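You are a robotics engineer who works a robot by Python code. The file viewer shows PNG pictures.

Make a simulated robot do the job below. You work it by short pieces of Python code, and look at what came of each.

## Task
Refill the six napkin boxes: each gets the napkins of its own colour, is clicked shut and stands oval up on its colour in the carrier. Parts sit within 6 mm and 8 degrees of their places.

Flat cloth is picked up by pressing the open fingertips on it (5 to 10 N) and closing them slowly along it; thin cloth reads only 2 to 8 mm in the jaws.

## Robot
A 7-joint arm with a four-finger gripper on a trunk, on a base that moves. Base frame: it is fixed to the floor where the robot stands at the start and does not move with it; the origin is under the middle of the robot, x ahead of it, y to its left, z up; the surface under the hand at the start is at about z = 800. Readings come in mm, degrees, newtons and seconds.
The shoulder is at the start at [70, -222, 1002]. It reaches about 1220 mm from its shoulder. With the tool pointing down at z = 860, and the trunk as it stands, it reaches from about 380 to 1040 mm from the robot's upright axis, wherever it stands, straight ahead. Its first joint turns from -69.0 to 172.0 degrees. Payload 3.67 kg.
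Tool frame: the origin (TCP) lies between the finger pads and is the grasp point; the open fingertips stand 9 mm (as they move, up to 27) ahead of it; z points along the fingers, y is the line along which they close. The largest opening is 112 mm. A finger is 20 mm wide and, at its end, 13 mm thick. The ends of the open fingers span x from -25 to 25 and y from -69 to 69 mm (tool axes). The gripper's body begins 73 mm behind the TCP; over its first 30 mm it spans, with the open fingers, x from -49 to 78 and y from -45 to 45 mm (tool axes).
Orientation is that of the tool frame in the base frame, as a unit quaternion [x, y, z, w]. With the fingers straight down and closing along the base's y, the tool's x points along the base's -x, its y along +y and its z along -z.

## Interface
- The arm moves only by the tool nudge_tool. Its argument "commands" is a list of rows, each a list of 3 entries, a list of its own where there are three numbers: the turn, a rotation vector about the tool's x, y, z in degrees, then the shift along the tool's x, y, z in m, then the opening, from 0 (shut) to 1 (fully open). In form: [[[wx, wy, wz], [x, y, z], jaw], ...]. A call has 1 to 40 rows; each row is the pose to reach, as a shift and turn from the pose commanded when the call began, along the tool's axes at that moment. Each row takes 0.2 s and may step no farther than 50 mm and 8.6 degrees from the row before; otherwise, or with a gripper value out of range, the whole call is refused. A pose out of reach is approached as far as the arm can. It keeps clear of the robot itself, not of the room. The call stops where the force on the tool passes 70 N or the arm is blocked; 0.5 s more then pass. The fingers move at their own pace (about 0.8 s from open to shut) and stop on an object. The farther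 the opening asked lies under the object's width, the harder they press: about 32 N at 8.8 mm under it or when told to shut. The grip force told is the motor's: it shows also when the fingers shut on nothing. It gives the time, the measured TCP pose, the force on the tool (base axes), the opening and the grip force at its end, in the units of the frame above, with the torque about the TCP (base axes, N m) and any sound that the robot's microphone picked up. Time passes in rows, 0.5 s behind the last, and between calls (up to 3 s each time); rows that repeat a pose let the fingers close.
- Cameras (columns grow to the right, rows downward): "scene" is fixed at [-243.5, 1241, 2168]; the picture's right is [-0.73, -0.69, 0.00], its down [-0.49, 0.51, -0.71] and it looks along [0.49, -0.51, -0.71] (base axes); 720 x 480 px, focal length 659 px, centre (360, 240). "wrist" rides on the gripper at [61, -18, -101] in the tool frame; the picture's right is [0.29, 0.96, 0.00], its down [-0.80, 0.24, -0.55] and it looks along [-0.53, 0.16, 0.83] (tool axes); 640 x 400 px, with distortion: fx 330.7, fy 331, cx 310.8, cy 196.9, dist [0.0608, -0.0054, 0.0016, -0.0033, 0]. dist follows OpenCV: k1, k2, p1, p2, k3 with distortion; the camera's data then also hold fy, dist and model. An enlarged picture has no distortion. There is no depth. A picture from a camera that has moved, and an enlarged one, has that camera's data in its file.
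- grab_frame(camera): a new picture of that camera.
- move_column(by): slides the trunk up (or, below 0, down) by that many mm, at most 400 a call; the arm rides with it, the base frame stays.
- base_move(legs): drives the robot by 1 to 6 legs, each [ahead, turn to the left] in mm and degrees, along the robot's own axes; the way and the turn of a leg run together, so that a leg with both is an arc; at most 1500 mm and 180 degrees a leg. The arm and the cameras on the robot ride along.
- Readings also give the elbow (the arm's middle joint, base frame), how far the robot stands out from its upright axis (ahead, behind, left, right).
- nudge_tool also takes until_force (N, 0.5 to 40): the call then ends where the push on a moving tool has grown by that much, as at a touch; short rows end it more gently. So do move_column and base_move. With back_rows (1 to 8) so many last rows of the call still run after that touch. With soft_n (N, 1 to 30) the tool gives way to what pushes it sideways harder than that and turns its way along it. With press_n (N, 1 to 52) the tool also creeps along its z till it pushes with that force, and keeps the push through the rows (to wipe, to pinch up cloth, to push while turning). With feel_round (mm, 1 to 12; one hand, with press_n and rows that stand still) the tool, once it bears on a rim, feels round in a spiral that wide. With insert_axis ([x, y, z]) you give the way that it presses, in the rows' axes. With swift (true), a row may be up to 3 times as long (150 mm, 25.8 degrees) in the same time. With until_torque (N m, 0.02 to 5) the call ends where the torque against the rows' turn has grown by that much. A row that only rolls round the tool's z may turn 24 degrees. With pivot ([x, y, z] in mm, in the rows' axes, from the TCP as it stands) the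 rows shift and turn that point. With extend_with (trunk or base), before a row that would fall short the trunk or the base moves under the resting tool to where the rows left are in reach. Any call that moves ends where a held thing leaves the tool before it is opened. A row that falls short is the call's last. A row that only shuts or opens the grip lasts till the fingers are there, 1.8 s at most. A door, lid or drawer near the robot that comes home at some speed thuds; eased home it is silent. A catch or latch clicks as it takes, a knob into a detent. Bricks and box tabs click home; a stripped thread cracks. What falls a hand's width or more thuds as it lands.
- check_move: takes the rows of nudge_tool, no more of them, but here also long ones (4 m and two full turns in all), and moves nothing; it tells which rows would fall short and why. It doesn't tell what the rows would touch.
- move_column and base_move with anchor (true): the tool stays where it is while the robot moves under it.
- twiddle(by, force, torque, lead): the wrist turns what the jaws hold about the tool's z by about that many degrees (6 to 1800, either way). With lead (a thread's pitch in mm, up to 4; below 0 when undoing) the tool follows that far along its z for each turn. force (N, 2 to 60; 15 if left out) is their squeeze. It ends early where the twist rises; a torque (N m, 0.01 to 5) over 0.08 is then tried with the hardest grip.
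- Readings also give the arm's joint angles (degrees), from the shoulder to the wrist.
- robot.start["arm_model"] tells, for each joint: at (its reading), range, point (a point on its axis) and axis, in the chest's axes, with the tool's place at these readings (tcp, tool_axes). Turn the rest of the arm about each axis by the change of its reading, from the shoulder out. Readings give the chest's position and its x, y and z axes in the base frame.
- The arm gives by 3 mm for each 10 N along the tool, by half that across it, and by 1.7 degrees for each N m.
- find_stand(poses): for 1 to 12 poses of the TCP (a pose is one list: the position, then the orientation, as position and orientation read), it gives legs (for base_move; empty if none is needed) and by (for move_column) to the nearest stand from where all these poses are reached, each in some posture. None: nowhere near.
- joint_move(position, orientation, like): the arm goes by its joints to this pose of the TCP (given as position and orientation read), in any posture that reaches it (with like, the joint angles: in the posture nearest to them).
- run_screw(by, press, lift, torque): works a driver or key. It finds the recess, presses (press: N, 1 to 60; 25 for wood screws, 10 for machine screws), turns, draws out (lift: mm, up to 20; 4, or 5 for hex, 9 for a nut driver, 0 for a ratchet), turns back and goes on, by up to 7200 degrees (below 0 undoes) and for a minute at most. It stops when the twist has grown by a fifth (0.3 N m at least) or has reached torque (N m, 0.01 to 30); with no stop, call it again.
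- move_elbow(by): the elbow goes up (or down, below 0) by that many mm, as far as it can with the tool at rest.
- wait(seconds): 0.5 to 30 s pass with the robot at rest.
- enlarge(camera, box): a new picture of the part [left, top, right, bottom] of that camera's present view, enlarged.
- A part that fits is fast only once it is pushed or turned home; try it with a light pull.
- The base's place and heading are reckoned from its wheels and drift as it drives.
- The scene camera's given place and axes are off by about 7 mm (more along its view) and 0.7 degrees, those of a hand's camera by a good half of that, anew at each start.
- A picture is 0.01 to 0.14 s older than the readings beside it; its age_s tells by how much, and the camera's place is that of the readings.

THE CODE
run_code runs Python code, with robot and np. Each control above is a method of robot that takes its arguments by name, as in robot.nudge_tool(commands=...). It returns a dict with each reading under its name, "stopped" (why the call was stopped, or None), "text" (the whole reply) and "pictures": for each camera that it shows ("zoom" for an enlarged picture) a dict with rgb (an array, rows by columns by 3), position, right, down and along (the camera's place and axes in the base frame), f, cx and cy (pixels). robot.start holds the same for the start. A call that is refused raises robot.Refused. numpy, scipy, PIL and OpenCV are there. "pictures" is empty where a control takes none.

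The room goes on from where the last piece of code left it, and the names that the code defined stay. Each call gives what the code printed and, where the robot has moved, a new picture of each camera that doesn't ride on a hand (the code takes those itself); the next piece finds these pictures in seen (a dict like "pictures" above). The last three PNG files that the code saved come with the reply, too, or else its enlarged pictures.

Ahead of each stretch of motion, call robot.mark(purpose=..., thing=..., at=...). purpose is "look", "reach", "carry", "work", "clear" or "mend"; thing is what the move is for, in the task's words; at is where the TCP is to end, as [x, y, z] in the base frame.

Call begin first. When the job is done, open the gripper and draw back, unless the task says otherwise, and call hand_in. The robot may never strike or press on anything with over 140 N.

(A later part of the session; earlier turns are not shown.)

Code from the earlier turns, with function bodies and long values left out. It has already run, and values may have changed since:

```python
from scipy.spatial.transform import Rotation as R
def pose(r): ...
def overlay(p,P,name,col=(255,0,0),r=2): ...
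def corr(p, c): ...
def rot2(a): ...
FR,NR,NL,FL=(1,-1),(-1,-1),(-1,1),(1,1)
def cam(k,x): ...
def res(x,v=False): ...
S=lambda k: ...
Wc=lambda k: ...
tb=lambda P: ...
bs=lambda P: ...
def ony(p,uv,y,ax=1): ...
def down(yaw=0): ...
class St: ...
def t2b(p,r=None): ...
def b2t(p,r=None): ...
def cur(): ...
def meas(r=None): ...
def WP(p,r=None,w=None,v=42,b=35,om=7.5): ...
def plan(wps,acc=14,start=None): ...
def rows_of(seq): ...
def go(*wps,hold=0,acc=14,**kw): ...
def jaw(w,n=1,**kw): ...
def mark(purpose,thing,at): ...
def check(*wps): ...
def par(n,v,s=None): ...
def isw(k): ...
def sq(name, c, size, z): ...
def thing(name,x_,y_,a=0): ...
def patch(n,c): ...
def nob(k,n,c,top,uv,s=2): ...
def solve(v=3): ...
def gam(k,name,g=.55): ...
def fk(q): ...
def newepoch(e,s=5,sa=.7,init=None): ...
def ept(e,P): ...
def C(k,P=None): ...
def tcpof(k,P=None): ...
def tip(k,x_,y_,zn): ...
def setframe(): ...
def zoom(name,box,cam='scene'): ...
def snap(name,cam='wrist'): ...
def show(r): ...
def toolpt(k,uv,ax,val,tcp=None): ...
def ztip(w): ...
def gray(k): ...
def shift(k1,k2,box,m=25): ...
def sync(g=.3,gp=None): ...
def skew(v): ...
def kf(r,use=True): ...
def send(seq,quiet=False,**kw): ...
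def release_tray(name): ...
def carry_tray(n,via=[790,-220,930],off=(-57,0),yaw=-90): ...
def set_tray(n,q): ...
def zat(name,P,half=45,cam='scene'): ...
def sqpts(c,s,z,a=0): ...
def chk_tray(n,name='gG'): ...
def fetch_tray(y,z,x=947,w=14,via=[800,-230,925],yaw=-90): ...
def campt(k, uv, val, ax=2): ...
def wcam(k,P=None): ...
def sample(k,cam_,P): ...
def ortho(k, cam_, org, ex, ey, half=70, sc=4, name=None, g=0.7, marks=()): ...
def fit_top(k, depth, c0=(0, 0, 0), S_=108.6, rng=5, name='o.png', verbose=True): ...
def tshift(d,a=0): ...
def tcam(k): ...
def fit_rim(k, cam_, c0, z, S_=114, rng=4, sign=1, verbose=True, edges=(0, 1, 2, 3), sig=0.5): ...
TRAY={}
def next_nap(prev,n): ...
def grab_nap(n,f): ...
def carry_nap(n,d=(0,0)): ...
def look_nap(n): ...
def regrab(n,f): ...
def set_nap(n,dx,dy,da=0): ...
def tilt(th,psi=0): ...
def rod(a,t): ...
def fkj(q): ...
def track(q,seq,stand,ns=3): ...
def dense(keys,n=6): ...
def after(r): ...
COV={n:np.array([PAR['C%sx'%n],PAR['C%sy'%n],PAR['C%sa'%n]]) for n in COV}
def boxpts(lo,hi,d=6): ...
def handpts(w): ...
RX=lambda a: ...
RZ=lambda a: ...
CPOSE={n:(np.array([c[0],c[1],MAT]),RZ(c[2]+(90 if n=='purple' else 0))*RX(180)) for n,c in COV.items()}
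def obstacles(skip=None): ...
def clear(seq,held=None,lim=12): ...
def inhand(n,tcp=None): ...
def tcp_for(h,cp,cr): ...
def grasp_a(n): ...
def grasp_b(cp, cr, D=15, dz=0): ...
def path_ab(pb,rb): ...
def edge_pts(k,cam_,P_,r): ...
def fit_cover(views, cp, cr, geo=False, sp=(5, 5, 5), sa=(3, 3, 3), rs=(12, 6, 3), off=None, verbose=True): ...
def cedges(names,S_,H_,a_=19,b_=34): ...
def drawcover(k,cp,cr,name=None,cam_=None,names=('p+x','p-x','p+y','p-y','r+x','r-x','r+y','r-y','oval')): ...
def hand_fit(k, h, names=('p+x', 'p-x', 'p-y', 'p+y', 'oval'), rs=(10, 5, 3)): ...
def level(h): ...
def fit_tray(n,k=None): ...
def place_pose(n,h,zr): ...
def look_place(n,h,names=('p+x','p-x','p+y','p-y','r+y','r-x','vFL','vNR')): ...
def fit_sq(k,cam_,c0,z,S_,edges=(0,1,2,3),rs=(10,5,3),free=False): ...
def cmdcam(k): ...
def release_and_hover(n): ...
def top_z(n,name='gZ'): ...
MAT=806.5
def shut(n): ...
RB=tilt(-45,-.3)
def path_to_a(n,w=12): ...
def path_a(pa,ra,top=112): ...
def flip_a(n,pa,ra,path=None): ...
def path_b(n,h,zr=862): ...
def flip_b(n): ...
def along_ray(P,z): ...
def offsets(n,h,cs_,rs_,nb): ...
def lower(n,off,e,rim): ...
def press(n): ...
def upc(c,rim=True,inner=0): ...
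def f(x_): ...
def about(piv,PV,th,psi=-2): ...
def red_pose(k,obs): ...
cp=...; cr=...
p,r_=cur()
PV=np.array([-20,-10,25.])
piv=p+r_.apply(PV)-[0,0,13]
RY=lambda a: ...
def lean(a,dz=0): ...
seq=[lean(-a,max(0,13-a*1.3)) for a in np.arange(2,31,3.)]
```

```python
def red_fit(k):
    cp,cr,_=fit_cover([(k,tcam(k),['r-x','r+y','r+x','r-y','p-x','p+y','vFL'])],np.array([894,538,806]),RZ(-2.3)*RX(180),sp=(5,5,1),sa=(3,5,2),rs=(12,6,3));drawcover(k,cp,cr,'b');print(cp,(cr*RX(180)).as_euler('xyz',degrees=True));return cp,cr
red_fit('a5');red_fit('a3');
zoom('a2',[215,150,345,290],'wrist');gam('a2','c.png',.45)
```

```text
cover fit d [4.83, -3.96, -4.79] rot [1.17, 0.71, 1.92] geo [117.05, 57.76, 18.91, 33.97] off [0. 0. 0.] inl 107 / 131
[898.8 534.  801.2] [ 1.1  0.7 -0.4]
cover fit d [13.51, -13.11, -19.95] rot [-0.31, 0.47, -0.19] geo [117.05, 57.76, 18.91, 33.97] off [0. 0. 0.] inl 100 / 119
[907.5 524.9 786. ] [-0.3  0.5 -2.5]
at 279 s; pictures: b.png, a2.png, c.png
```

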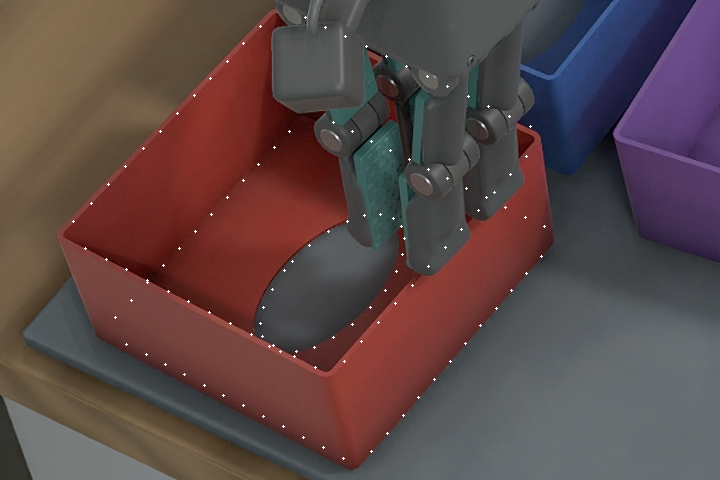

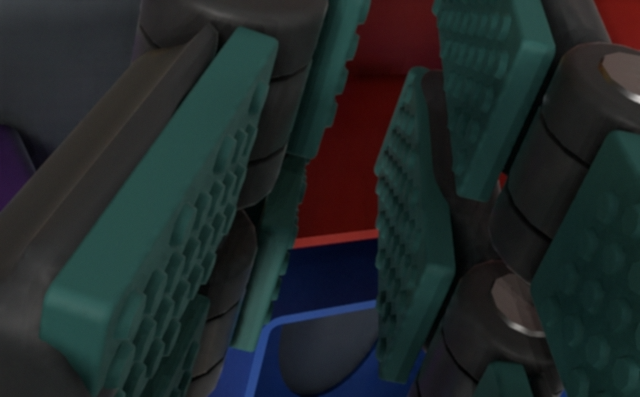

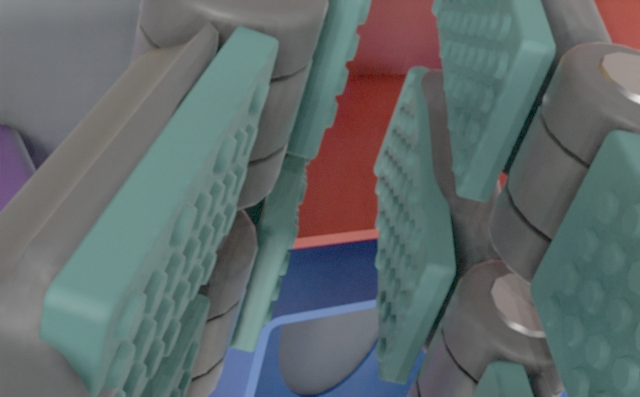

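```python
go(WP(cur()[0]+[0,0,12],v=4),hold=2)
zat('a6',[870,540,850],half=50);print(shift('a5','a6',(40,200,110,300)),shift('a5','a6',(300,350,380,470)))
cp,cr=red_fit('a6')
```

```text
t 280.5 p [834.4 520.2 910.7] rpy [ 29.    5.4 -89.1] F [-0.5 -0.5  0.2] M [0.0, 0.05, 0.0] w 12.1 g 0.6 q [113, 27, 49, 106, 68, 52, 15] ['mean force: [0.01, 0.4, -0.18]']
(array([ 3.2, -3.6]), np.float32(0.93295777)) (array([ -9.5, -22. ]), np.float32(0.8616174))
cover fit d [24.15, -21.11, -33.01] rot [-0.53, -2.73, 0.54] geo [117.05, 57.76, 18.91, 33.97] off [0. 0. 0.] inl 73 / 100
[918.2 516.9 773. ] [-0.4 -2.7 -1.8]
at 281 s; pictures: scene, a6.png, b.png
```

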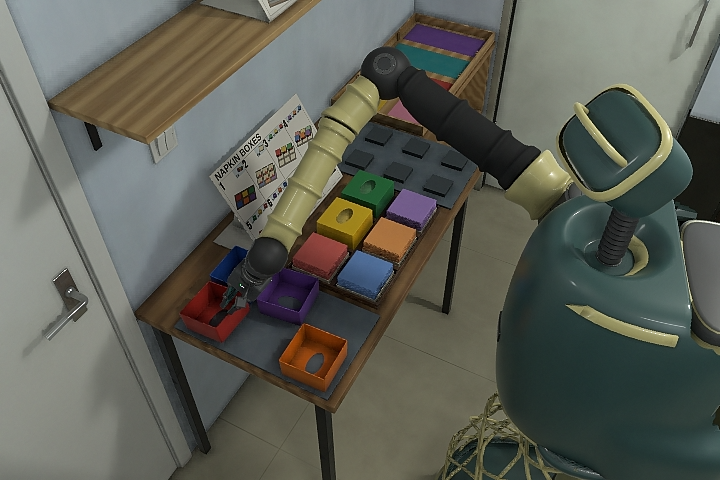

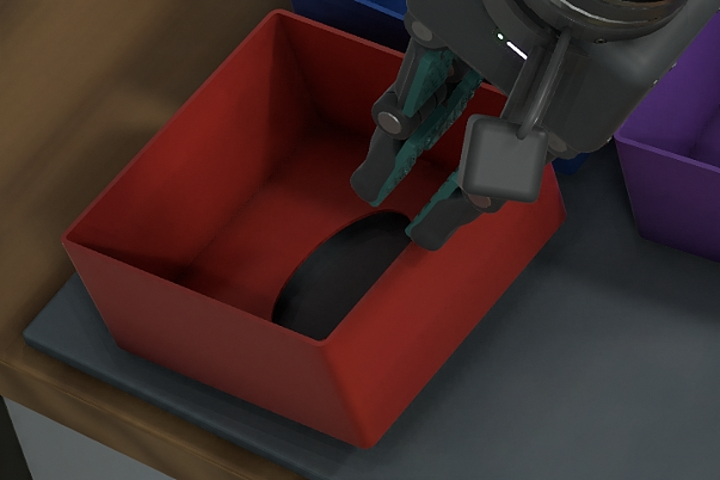

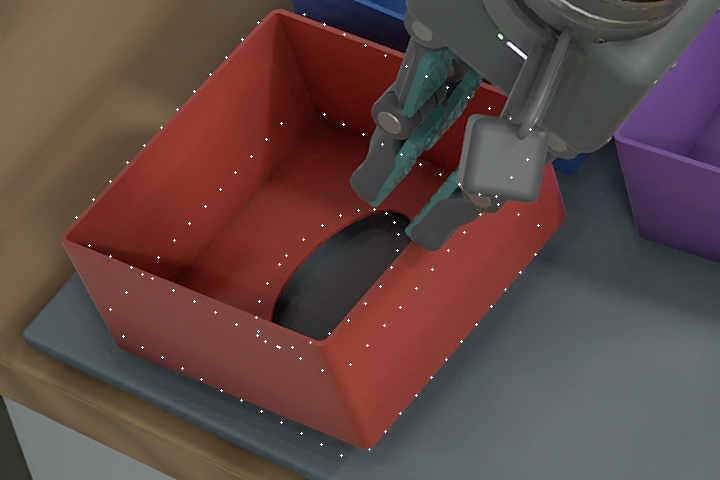

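```python
snap('wS');gam('wS','a.png',.55);zoom('a1',[262,70,332,130],'wrist');gam('a1','b.png',.4);zat('a4',[838,535,882],half=12);gam('a4','c.png',.45)
```

```text
at 281 s; pictures: b.png, a4.png, c.png
```

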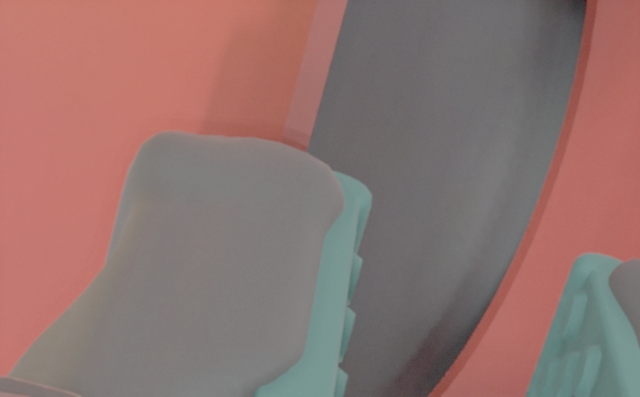

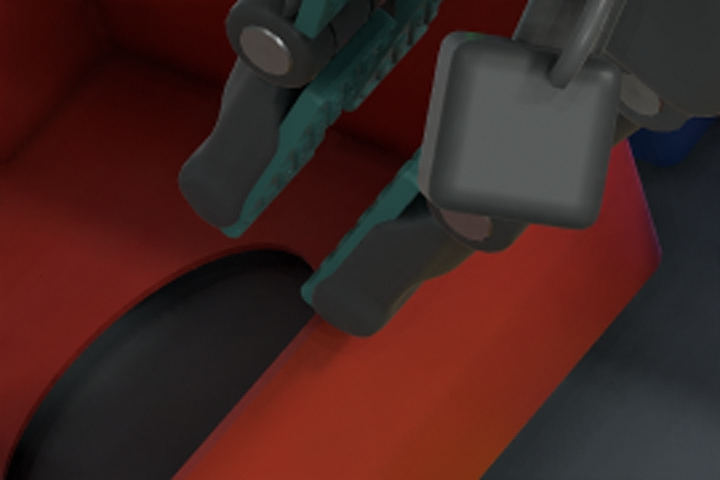

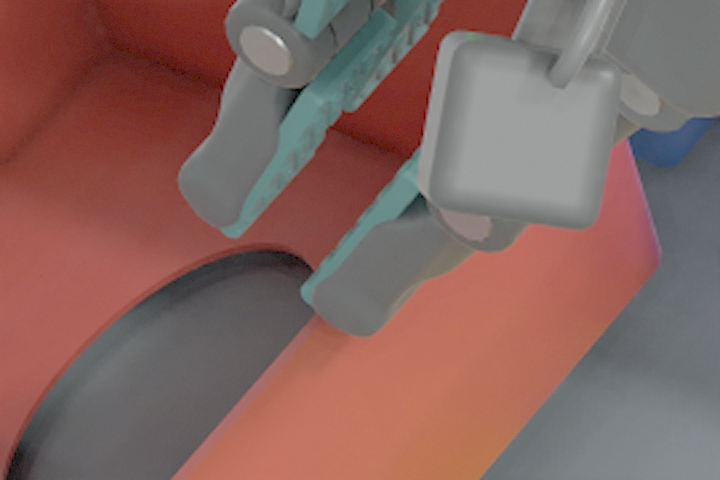

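```python
p,r_=cur();PV=np.array([-22,-10,25.]);piv=p+r_.apply(PV);r0=r_
seq=[]
for t in np.linspace(0,1,7)[1:]:
    r2=RZ(-7*min(1,t*1.3))*r0;seq.append((piv-[0,0,15*t]-r2.apply(PV),r2,12))
mark('mend','red cover',seq[-1][0]);r=send(seq+[seq[-1]],until_force=5)
zat('a6',[870,540,850],half=50);print(shift('a3','a6',(40,200,110,300)),shift('a3','a6',(300,350,380,470)))
zoom('a1',[262,70,332,130],'wrist');gam('a1','b.png',.4);zat('a4',[838,535,868],half=12);gam('a4','c.png',.45);gam('a6','a.png',.6)
```

```text
t 282.4 p [835.3 522.6 895.9] rpy [ 29.    5.4 -96. ] F [ 0.2  0.6 -0.9] M [0.02, 0.02, 0.02] w 12.1 g 0.9 q [111, 25, 48, 104, 68, 56, 22] 
(array([ 18.3, -24.5]), np.float32(0.71680963)) (array([-16.1, -18.3]), np.float32(0.9075594))
at 282 s; pictures: scene, a4.png, c.png, a.png
```

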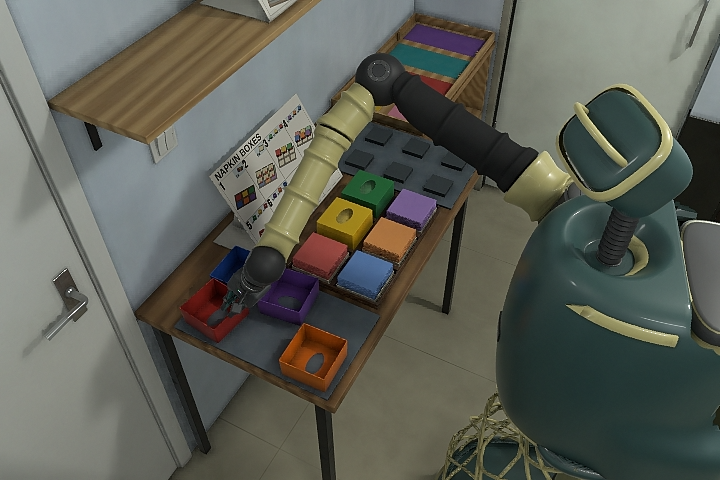

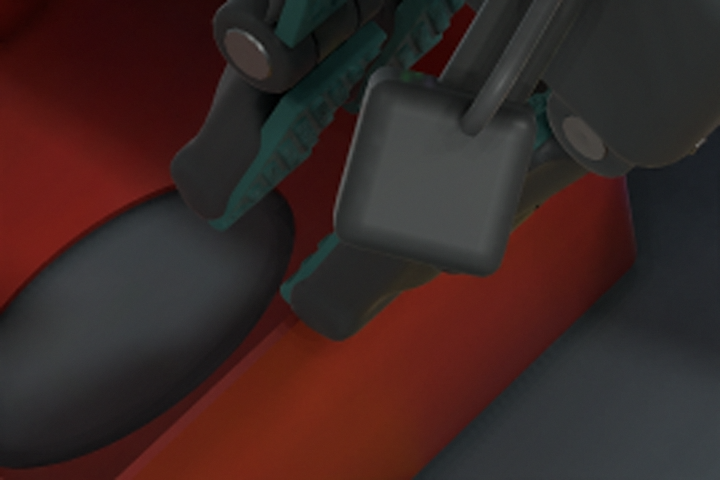

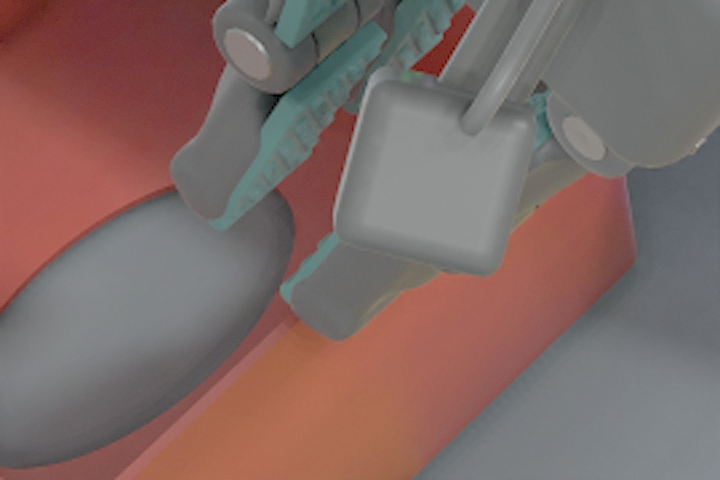

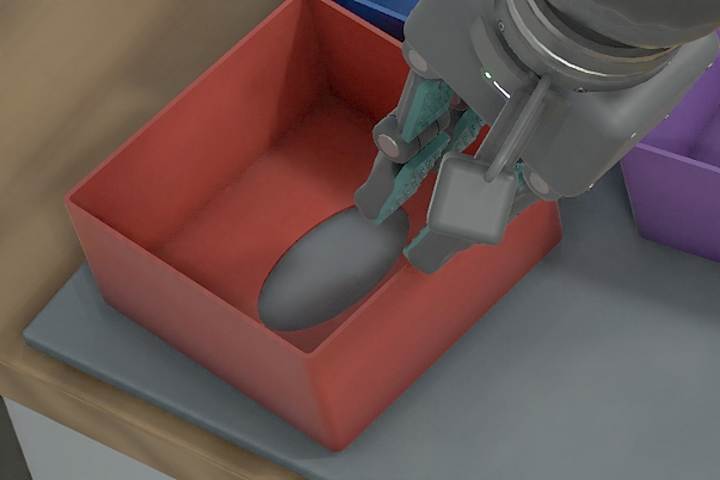

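```python
p,r_=cur();piv=p+r_.apply(PV)
def lean2(a,yw,dz): r2=RZ(-2+yw)*RY(-a)*RZ(2)*tilt(5.9,-2);return piv+[0,0,dz]-r2.apply(PV),r2,12
seq=[lean2(29+35*t,-7*max(0,1-2*t),7*min(1,3*t)) for t in np.linspace(0,1,10)[1:]]
clear(seq[-3:],lim=25);print(robot.check_move(commands=rows_of(seq))['text'])
mark('mend','red cover',seq[-1][0]);r=send(seq+[seq[-1]],until_force=6)
zat('a6',[870,540,850],half=50);drawcover('a6',np.array([895,538,805.4]),RZ(-2.3)*RX(180),'a');zoom('a1',[240,50,380,170],'wrist');gam('a1','b.png',.45)
```

```text
rows 3 finger-cover red 0.8@3; body-cover purple 21.6@3
every row is in reach
t 284.8 p [818.9 523.3 895.2] rpy [ 64.1   2.6 -86.7] F [-1.1  0.4  0.7] M [0.01, -0.01, -0.03] w 12.1 g 0.1 q [108, 21, 42, 114, 23, 78, 46]
at 285 s; pictures: scene, a.png, a1.png, b.png
```

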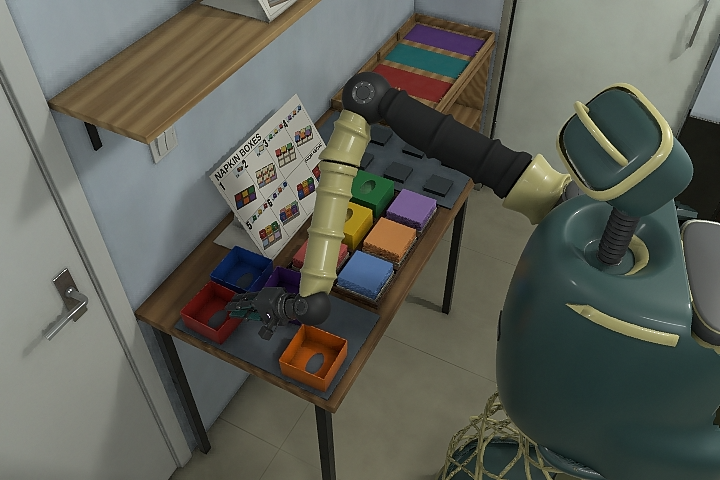

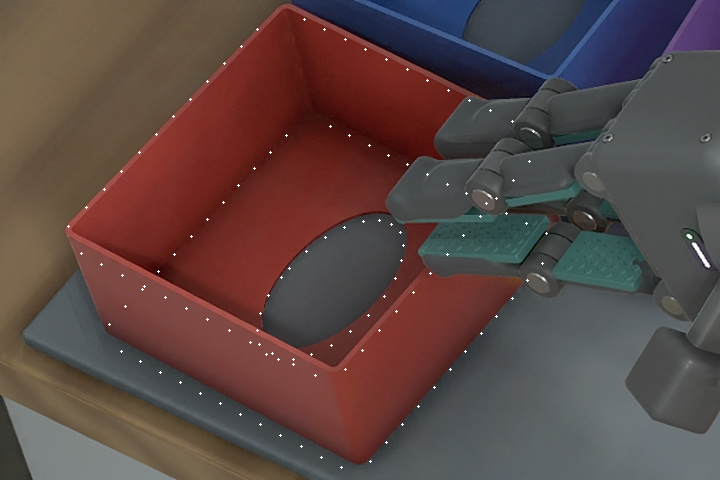

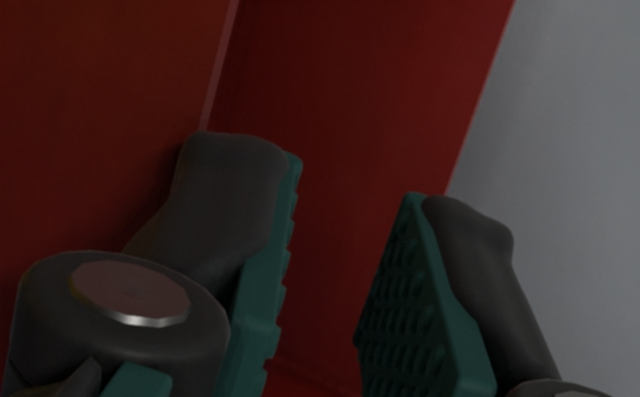

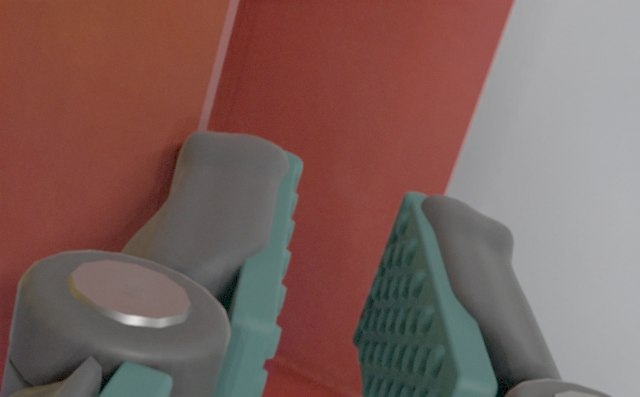

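```python
def flat_fit(n,c0,names=('r-x','r+y','r+x','r-y','p+y','vFL')):
    k='c2_'+n;zat(k,[c0[0],c0[1],845],half=50);f=fit_rim(k,tcam(k),c0,863.4,S_=118.6,sig=.7,rng=5);overlay(tcam(k),sqpts(f,118.6,863.4,f[2]),k+'.png',r=3);return f[:3]
f=flat_fit('red',[894.5,535.5,-3]);fb=flat_fit('blue',COV['blue']);print(COV['blue'])
COV['red']=f;CPOSE['red']=(np.r_[f[:2],MAT],RZ(f[2])*RX(180))
pa,ra=grasp_a('red');pa=pa+[0,0,1];p,r_=cur()
wa=[WP(p+[-12,0,40],r_,14,v=12,b=18),WP(pa+[0,0,62],ra,24,b=12),WP(pa+[0,0,42],v=12)]
clear(plan(wa));check(*wa)
mark('reach','red cover',pa);go(*wa)
snap('wS');drawcover('wS',*CPOSE['red'],cam_=cmdcam('wS'))
```

```text
c2_red rim fit [895.79, 534.3, -2.52, 118.43, 118.6] inliers [23, 9, 23, 21]
c2_blue rim fit [906.94, 398.17, 0.99, 118.42, 120.24] inliers [22, 23, 23, 22]
[907.  398.8   1. ]
rows 16 finger-cover red 8.4@1
every row is in reach
t 288.5 p [837.1 548.1 913.2] rpy [ -0.3 -45.2 -92.6] F [ 0.4  0.5 -0.4] M [0.02, 0.01, 0.01] w 23.4 g 0.0 q [104, 2, 47, 67, 108, 102, -19]
at 289 s; pictures: scene, c2_red.png, c2_blue.png, wS.png
```

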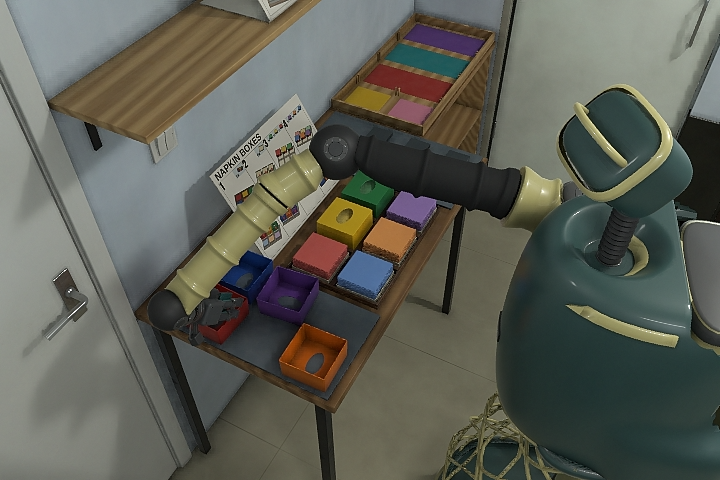

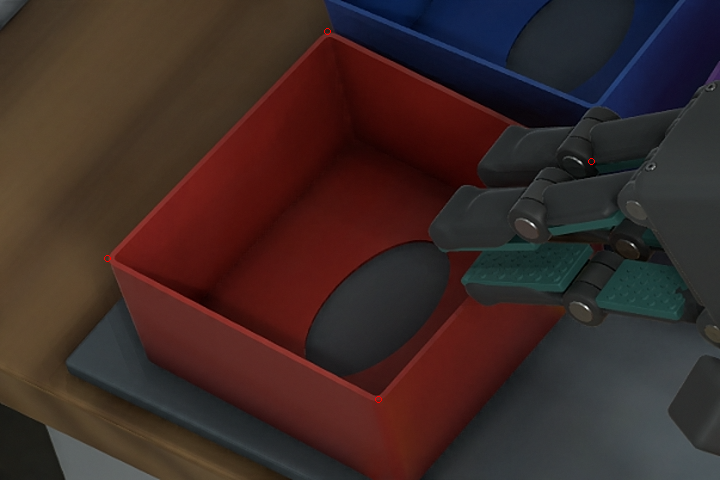

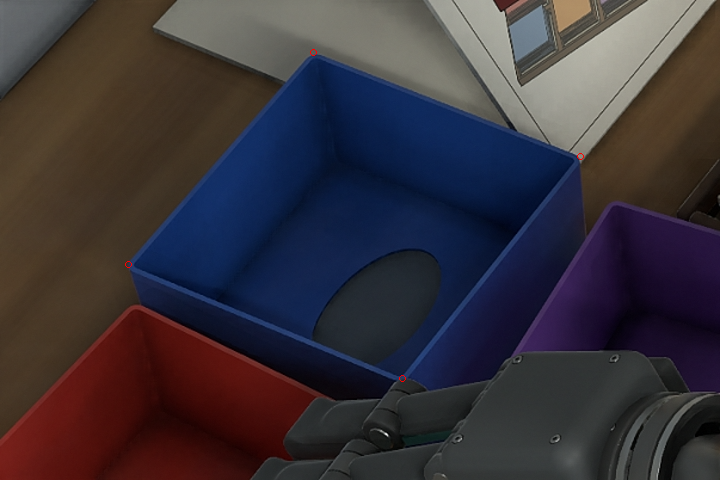

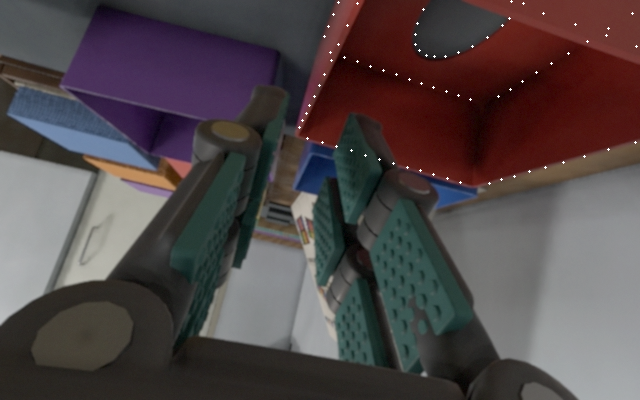

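```python
def down_a(pa):
    r=go(WP(pa,v=5),until_force=3);assert not r['stopped']
down_a(pa);flip_a('red',pa,ra)
```

```text
t 290.7 p [836.8 547.3 870.7] rpy [ -0.3 -45.2 -92.6] F [-0.6  0.1  0.5] M [0.0, 0.01, -0.01] w 23.4 g 0.0 q [101, 2, 46, 66, 107, 100, -18] 
t 291.2 p [837.2 546.8 870.9] rpy [  0.1 -45.1 -92.8] F [ 1.  -0.5  1. ] M [-0.02, -0.24, -0.1] w 2.4 g 27.8 q [101, 2, 46, 66, 107, 100, -18] ['mean force: [0.38, -0.29, 0.42]']
t 296.1 p [547.4 333.4 882.7] rpy [ -0.   45.1 -90.2] F [ 0.3  0.8 -1.2] M [-0.04, 0.01, 0.02] w 2.1 g 27.1 q [109, 76, 44, 138, 90, 25, -24] 
t 297.3 p [548.4 331.2 876.4] rpy [  0.2  45.1 -90.1] F [1.  0.9 1.9] M [0.02, -0.04, -0.01] w 2.1 g 27.3 q [109, 76, 44, 138, 90, 24, -24] ['stopped in row 4: the force on the tool changed by as much as was asked; the commanded pose now lies on the ro']
cover fit d [-0.11, 0.82, 0.0] rot [-0.09, 0.03, -0.11] geo [117.05, 57.76, 18.91, 33.97] off [0. 0. 0.] inl 166 / 192
t 302.1 p [565.7 442.2 892.1] rpy [ -0.2 -45.1 -90. ] F [ 0.3  0.7 -0.9] M [-0.01, 0.0, 0.01] w 59.2 g 0.1 q [113, 10, 46, 115, 111, 89, 12] 
cover fit d [0.57, 2.51, -0.63] rot [-1.87, -0.12, 0.59] geo [117.05, 57.76, 18.91, 33.97] off [0. 0. 0.] inl 82 / 107
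[605.3 396.6 865.9] [-3.2 -0.   2.5]
at 302 s; pictures: scene, gT.png, wU1.png, b.png
```

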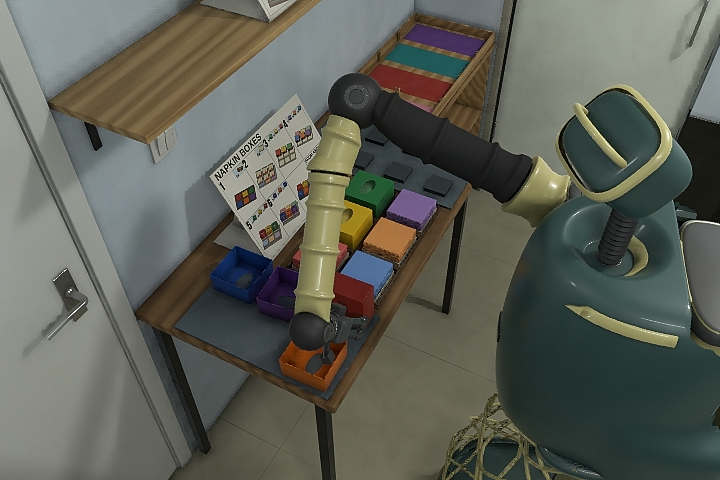

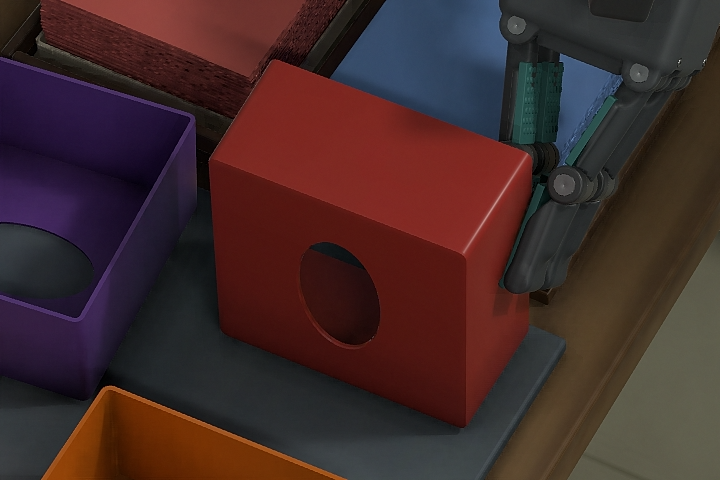

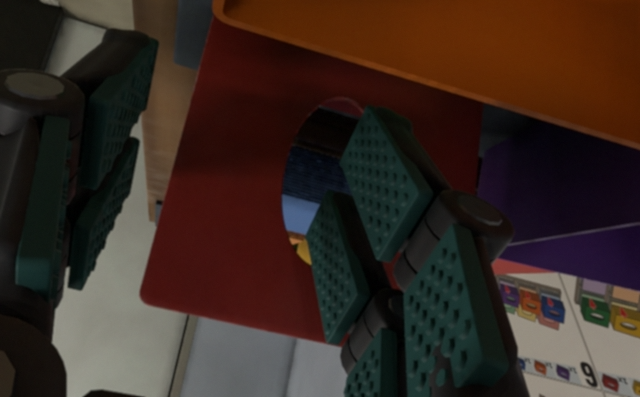

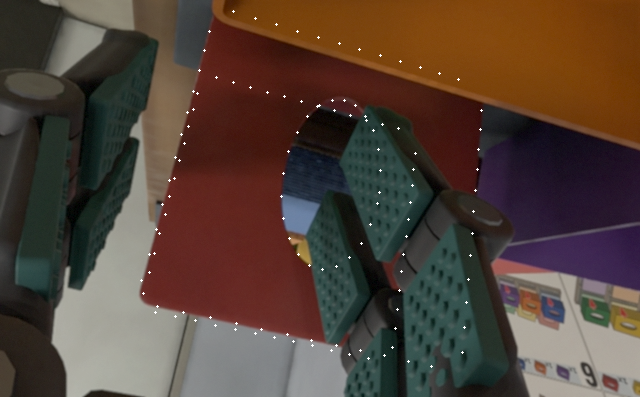

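```python
h,cs_,rs_=flip_b('red')
a,b,e,rim=offsets('red',h,cs_,rs_,(('blue',(0,2,3)),))
```

```text
t 303.5 p [567.4 418.6 867.5] rpy [ -0.2 -44.9 -90. ] F [-0.4 -0.1  0.3] M [0.02, -0.02, 0.0] w 59.2 g 0.2 q [112, 11, 43, 116, 108, 87, 13] 
t 304.6 p [567.8 418.  868.7] rpy [ -0.6 -44.9 -89.8] F [-0.9  0.9  0.7] M [-0.02, 0.06, 0.0] w 41.6 g 25.2 q [112, 11, 43, 116, 108, 87, 13] ['mean force: [-0.32, 0.25, 0.26]']
rows 20 clear
t 309.6 p [721.  245.6 941.4] rpy [ -4.2  46.1 -92.9] F [-0.1 -0.1 -0.5] M [0.0, 0.01, -0.02] w 41.6 g 24.8 q [110, 78, 55, 116, 129, 44, -60] 
cover fit d [-0.64, 0.17, 2.67] rot [0.6, 0.35, 1.08] geo [117.05, 57.76, 18.91, 33.97] off [0. 0. 0.] inl 73 / 102
in hand [-14.6  37.1  15.5] [-0.9 -1.8 -0.5]
by hand [758.5 245.9 917.8] [ 0.3  1.2 -0.3]
cover fit d [2.63, -3.23, -4.33] rot [-0.76, 0.23, -0.4] geo [117.05, 57.76, 18.91, 33.97] off [0. 0. 0.] inl 142 / 166
by scene [761.1 242.6 913.5] [-0.5  1.4 -0.7] rim centre [759.7 242.2 855.5] tray [758.6 244.3   0. ]
blue [ 1.6 -0.3] 55
rim offset by wrist [-2.9  2.2] by scene [-1.3  1.4] lean [-0.1  1.3 -0.5]
at 310 s; pictures: scene, gX.png, a.png, wX.png
```

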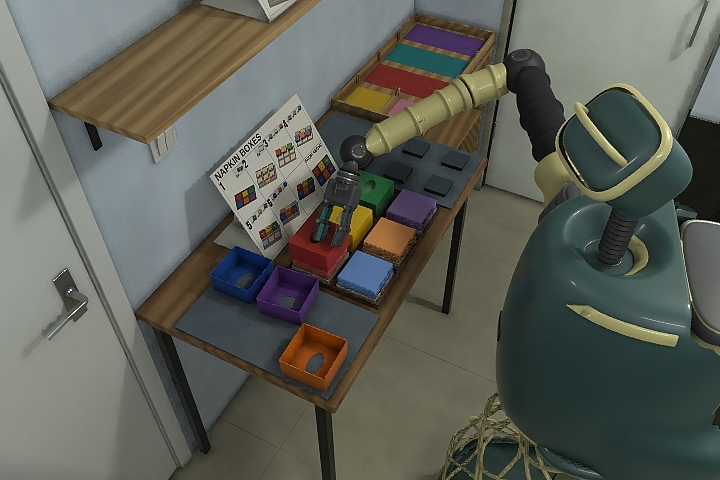

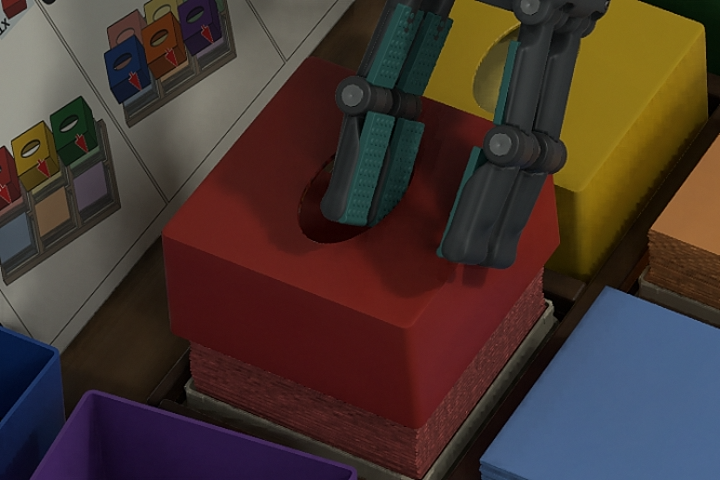

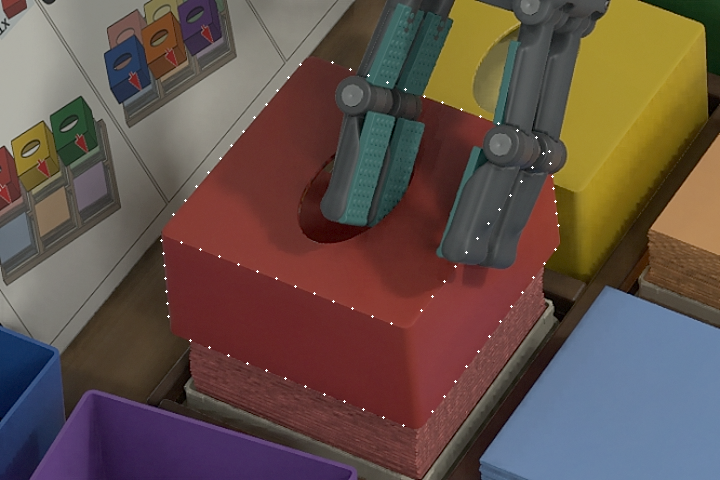

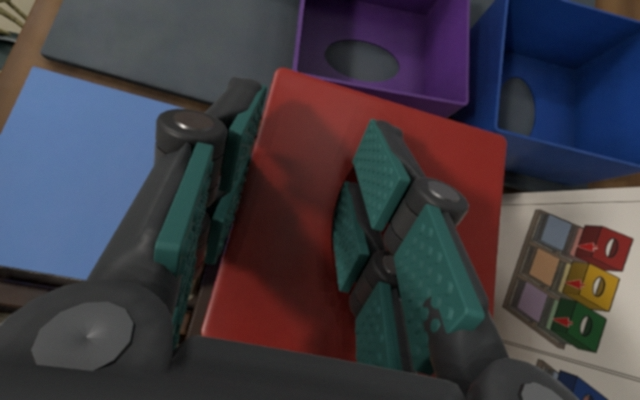

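```python
zr=lower('red',np.array([-1.6,1.6]),e,rim)
if zr<814.5: r=press('red')
```

```text
t 312.7 p [722.  242.9 890.4] rpy [ -2.4  46.2 -91.1] F [-0.4 -0.7 -1.1] M [0.01, 0.06, 0.03] w 41.6 g 24.9 q [105, 77, 54, 114, 130, 40, -66] ['stopped in row 12: the force on the tool changed by as much as was asked; the commanded pose now lies on the r']
rim z about 810.1
t 316.1 p [758.7 244.7 900.8] rpy [ -0.    0.3 -90.1] F [-0.4  0.   0.2] M [-0.03, -0.0, 0.0] w 56.2 g 0.1 q [119, 56, 43, 113, 97, 64, -25] 
t 317.6 p [757.2 244.3 893.1] rpy [  0.2  -0.  -89.9] F [ 1.5 -3.4 16.3] M [-0.15, -0.02, -0.01] w 56.8 g 2.7 q [118, 55, 43, 113, 96, 63, -25] ['heard: snap']
at 318 s; pictures: scene, gY.png, gZ0.png, gZ2.png
```

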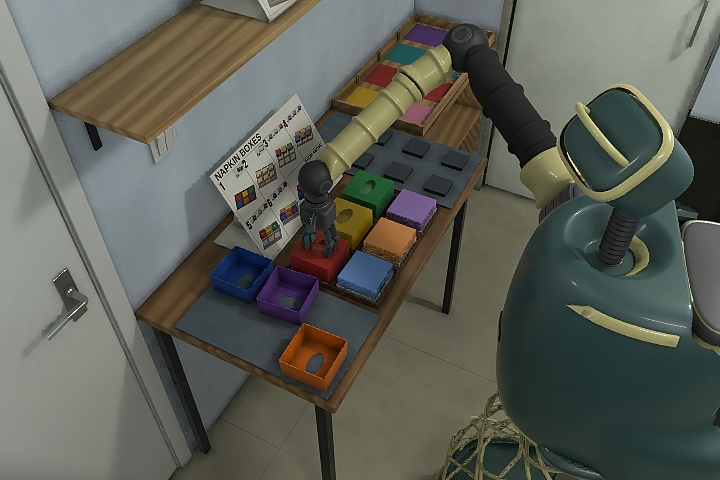

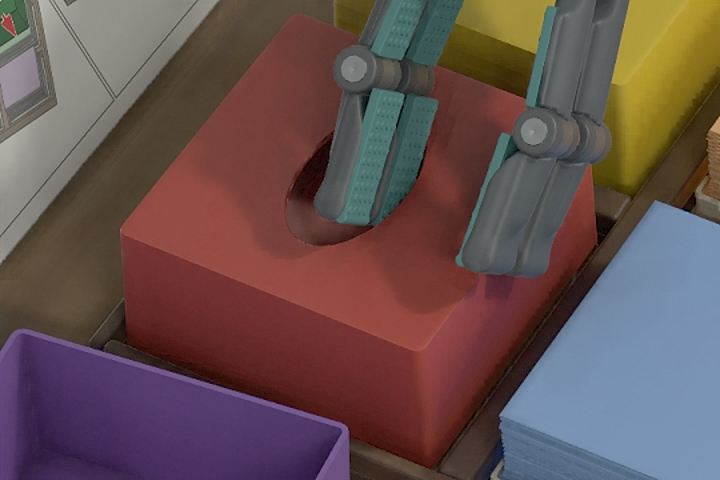

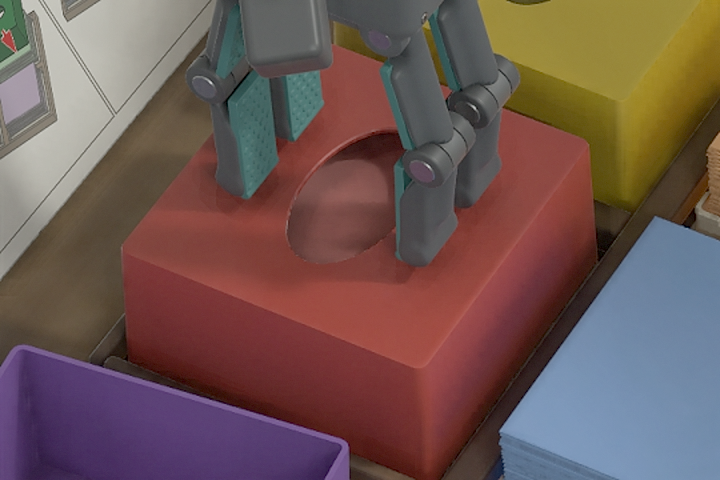

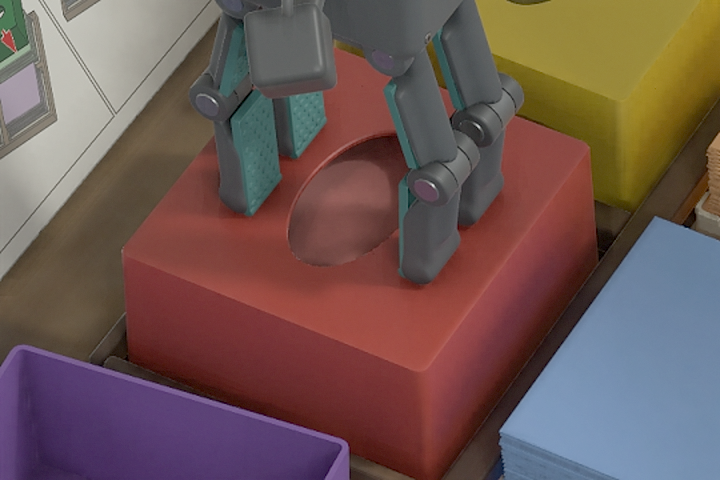

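```python
def path_to_a(n,w=22):
    p,r_=cur();pa,ra=grasp_a(n);pa=pa+[0,0,1]
    return pa,ra,[WP([p[0],p[1],938],r_,w=50,v=25,b=22),WP(pa+[0,0,72],ra,w,b=25),WP(pa+[0,0,44],v=15)]
pa,ra,wa=path_to_a('purple',20);s=plan(wa);clear(s[1:]);clear(plan([WP(pa)],start=s[-1]))
clear(plan(path_a(pa,ra),start=(pa,ra,2)),inhand('purple',(pa,ra)));check(*wa,WP(pa),*path_a(pa,ra))
```

```text
rows 17 clear
rows 4 finger-cover purple 8.2@4; finger-cover red 3.2@4
rows 26 held-table 9.2@26
every row is in reach
at 318 s; pictures: scene
```

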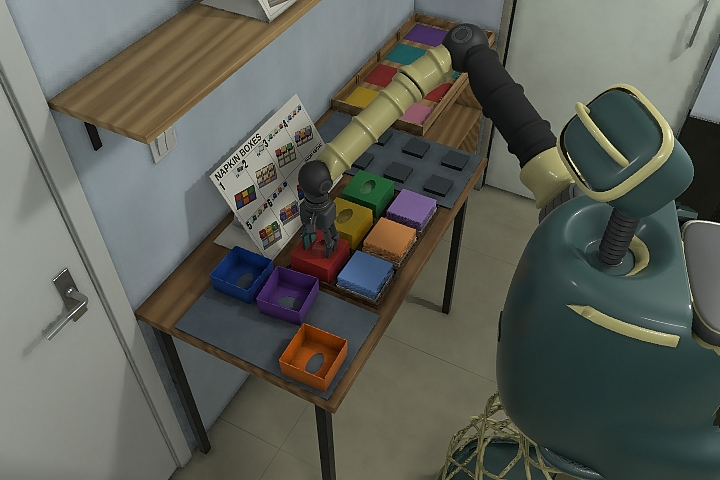

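```python
pa,ra,wa=path_to_a('purple',16)
mark('reach','purple cover',pa);go(*wa)
snap('wS');drawcover('wS',*CPOSE['purple'],cam_=cmdcam('wS'))
```

```text
t 321.7 p [757.3 343.6 916. ] rpy [ -0.3 -44.8   6.8] F [0.  0.5 0.2] M [-0.01, -0.03, 0.02] w 15.6 g 0.0 q [122, 43, 33, 130, 33, 60, -62]
at 322 s; pictures: scene, wS.png
```

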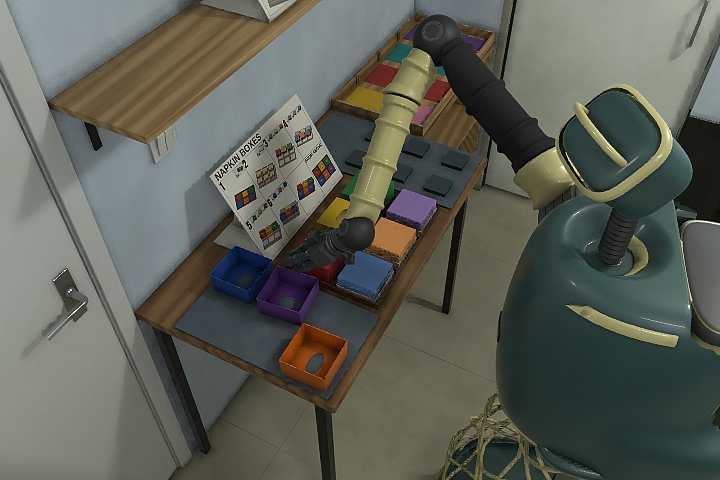

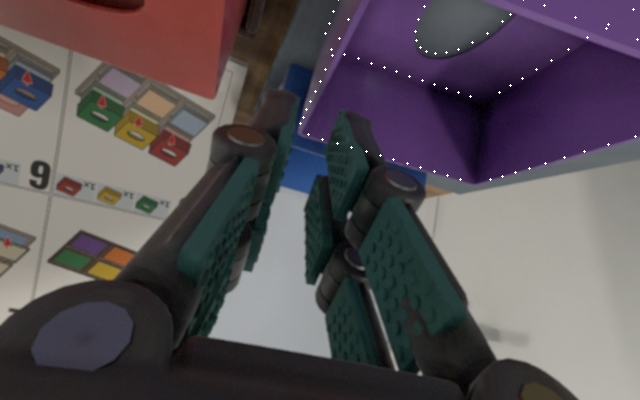

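```python
down_a(pa);flip_a('purple',pa,ra)
```

```text
t 324.1 p [757.9 343.9 871.1] rpy [ -0.3 -44.8   6.8] F [-0.5  0.5 -0.8] M [0.0, 0.0, 0.0] w 15.6 g 0.0 q [117, 42, 33, 128, 28, 61, -58] 
t 324.7 p [757.7 343.7 872.3] rpy [  0.3 -45.2   6.5] F [ 1.4 -1.6  0.7] M [0.03, -0.1, -0.06] w 2.0 g 28.2 q [117, 42, 33, 129, 28, 61, -58] ['mean force: [0.5, -0.37, 0.33]']
t 330.4 p [546.9 332.7 883.7] rpy [  0.1  45.1 -90. ] F [-0.4 -0.2 -1.3] M [-0.03, -0.01, 0.01] w 2.0 g 27.7 q [116, 74, 36, 138, 91, 22, -24] 
t 331.7 p [547.4 331.9 878.6] rpy [  0.1  45.1 -89.8] F [-1.   0.4  0.9] M [-0.0, -0.01, 0.03] w 2.0 g 27.3 q [116, 74, 36, 138, 90, 21, -24] ['stopped in row 4: the force on the tool changed by as much as was asked; the commanded pose now lies on the ro']
cover fit d [-0.69, 1.51, 0.01] rot [-0.06, 0.02, 0.0] geo [117.05, 57.76, 18.91, 33.97] off [0. 0. 0.] inl 153 / 191
t 336.2 p [564.9 444.1 889.4] rpy [ -0.  -45.2 -90.3] F [ 0.6  0.7 -1. ] M [0.01, -0.01, -0.01] w 59.3 g 0.1 q [117, 6, 41, 114, 114, 84, 10] 
cover fit d [0.68, 1.96, 0.26] rot [1.42, 0.18, -1.3] geo [117.05, 57.76, 18.91, 33.97] off [0. 0. 0.] inl 75 / 102
[604.8 396.8 866.8] [0.1 0.2 0.6]
at 336 s; pictures: scene, gT.png, wU1.png, b.png
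```

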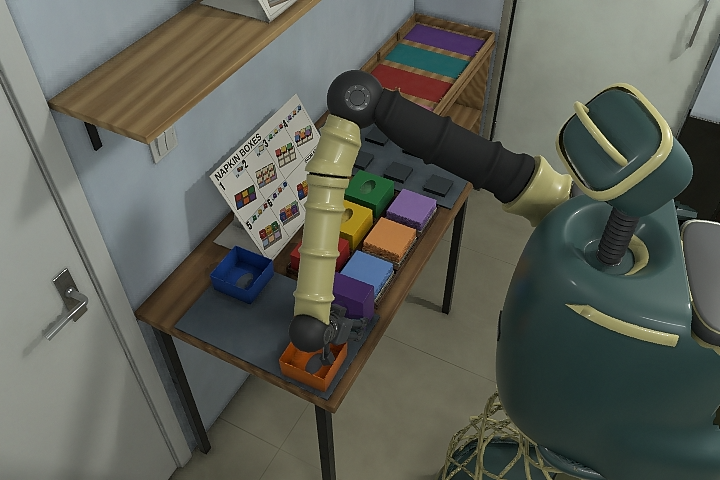

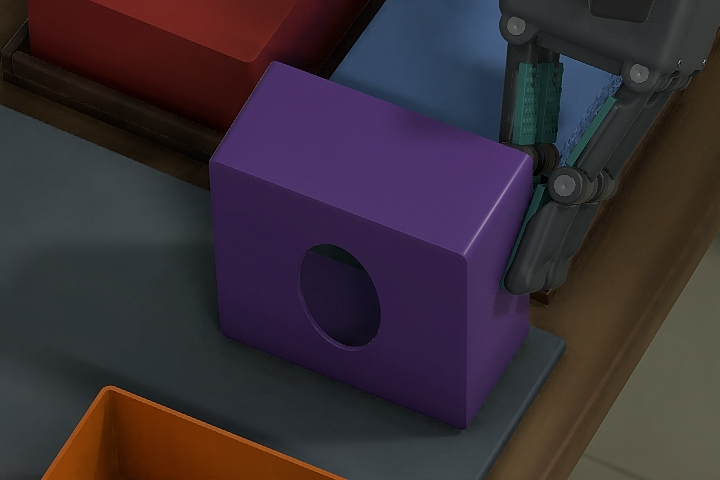

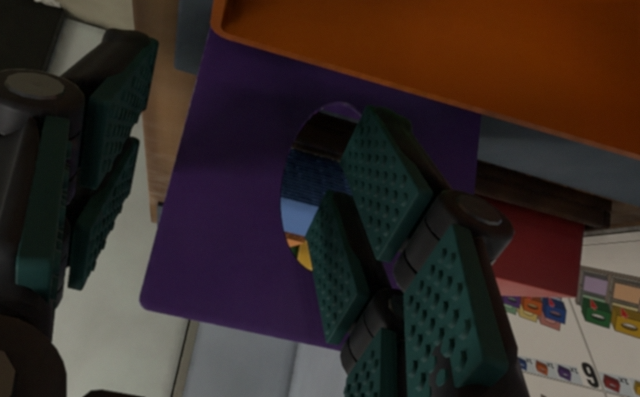

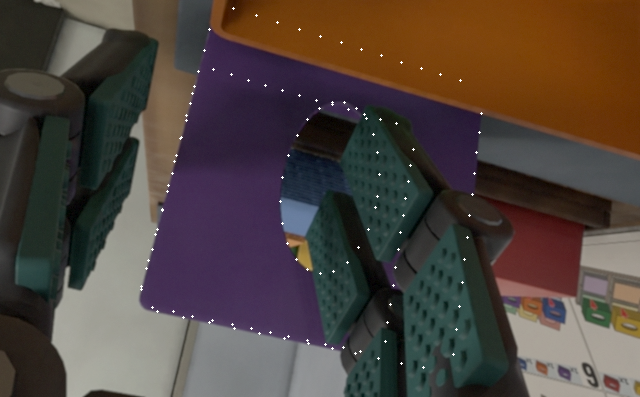

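```python
TRAY['purple'][:3]=[615.0,-37.3,-.2];TRAY['orange'][:3]=[617.9,102,-.3];TRAY['blue'][:3]=[618.7,246.9,.1]
HG=(None,np.array([-14.2,37,14.4]),tilt(45).inv()*R.from_euler('xyz',[-1.2,-2,-.3],degrees=True))
ph,rh=place_pose('purple',HG,862)
t=robot.check_move(commands=rows_of(plan([WP([567,417,985],RB),WP([ph[0],ph[1]+10,985],rh),WP(ph-[0,0,55]),WP([614,-38,915],tilt(0)),WP([614,-38,885])])[::-1][::2][::-1]))['text'];print(t)
if t.startswith('every'):
    h,cs_,rs_=flip_b('purple')
    a,b,e,rim=offsets('purple',h,cs_,rs_,(('orange',(0,1,2)),))
```

```text
every row is in reach
t 337.8 p [565.8 418.  865.9] rpy [  0.1 -45.  -90.5] F [ 0.7 -0.3 -0.6] M [0.03, 0.02, -0.04] w 59.3 g 0.1 q [115, 7, 39, 116, 112, 81, 11] 
t 338.7 p [567.  418.1 867.9] rpy [  0.1 -44.9 -90.2] F [-0.  -0.5  0.3] M [-0.03, 0.04, 0.04] w 41.4 g 25.0 q [115, 7, 39, 116, 112, 82, 11] ['mean force: [-0.19, -0.33, 0.14]']
rows 20 clear
t 343.9 p [579.3 -37.7 941.4] rpy [ -3.   46.1 -92.1] F [-0.6 -0.2 -0.7] M [0.02, 0.07, 0.02] w 41.4 g 25.2 q [146, 127, 49, 116, 111, 96, -66] 
cover fit d [0.07, 0.09, -0.1] rot [-0.36, 0.05, 0.13] geo [117.05, 57.76, 18.91, 33.97] off [0. 0. 0.] inl 73 / 99
in hand [-14.1  37.1  14.3] [-1.1 -2.2 -0.7]
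by hand [615.2 -37.3 920.1] [ 0.  -0.1 -0.6]
cover fit d [3.19, -2.55, -2.72] rot [-0.52, 0.55, -0.44] geo [117.05, 57.76, 18.91, 33.97] off [0. 0. 0.] inl 143 / 162
by scene [618.4 -39.9 917.4] [-0.5  0.4 -1. ] rim centre [618.  -40.3 859.4] tray [615.  -37.3  -0.2]
orange [-1.8  1.5] 35
rim offset by wrist [ 2.1 -1.5] by scene [ 1.8 -0.2] lean [-0.2  0.1 -0.6]
at 344 s; pictures: scene, gX.png, a.png, wX.png
```

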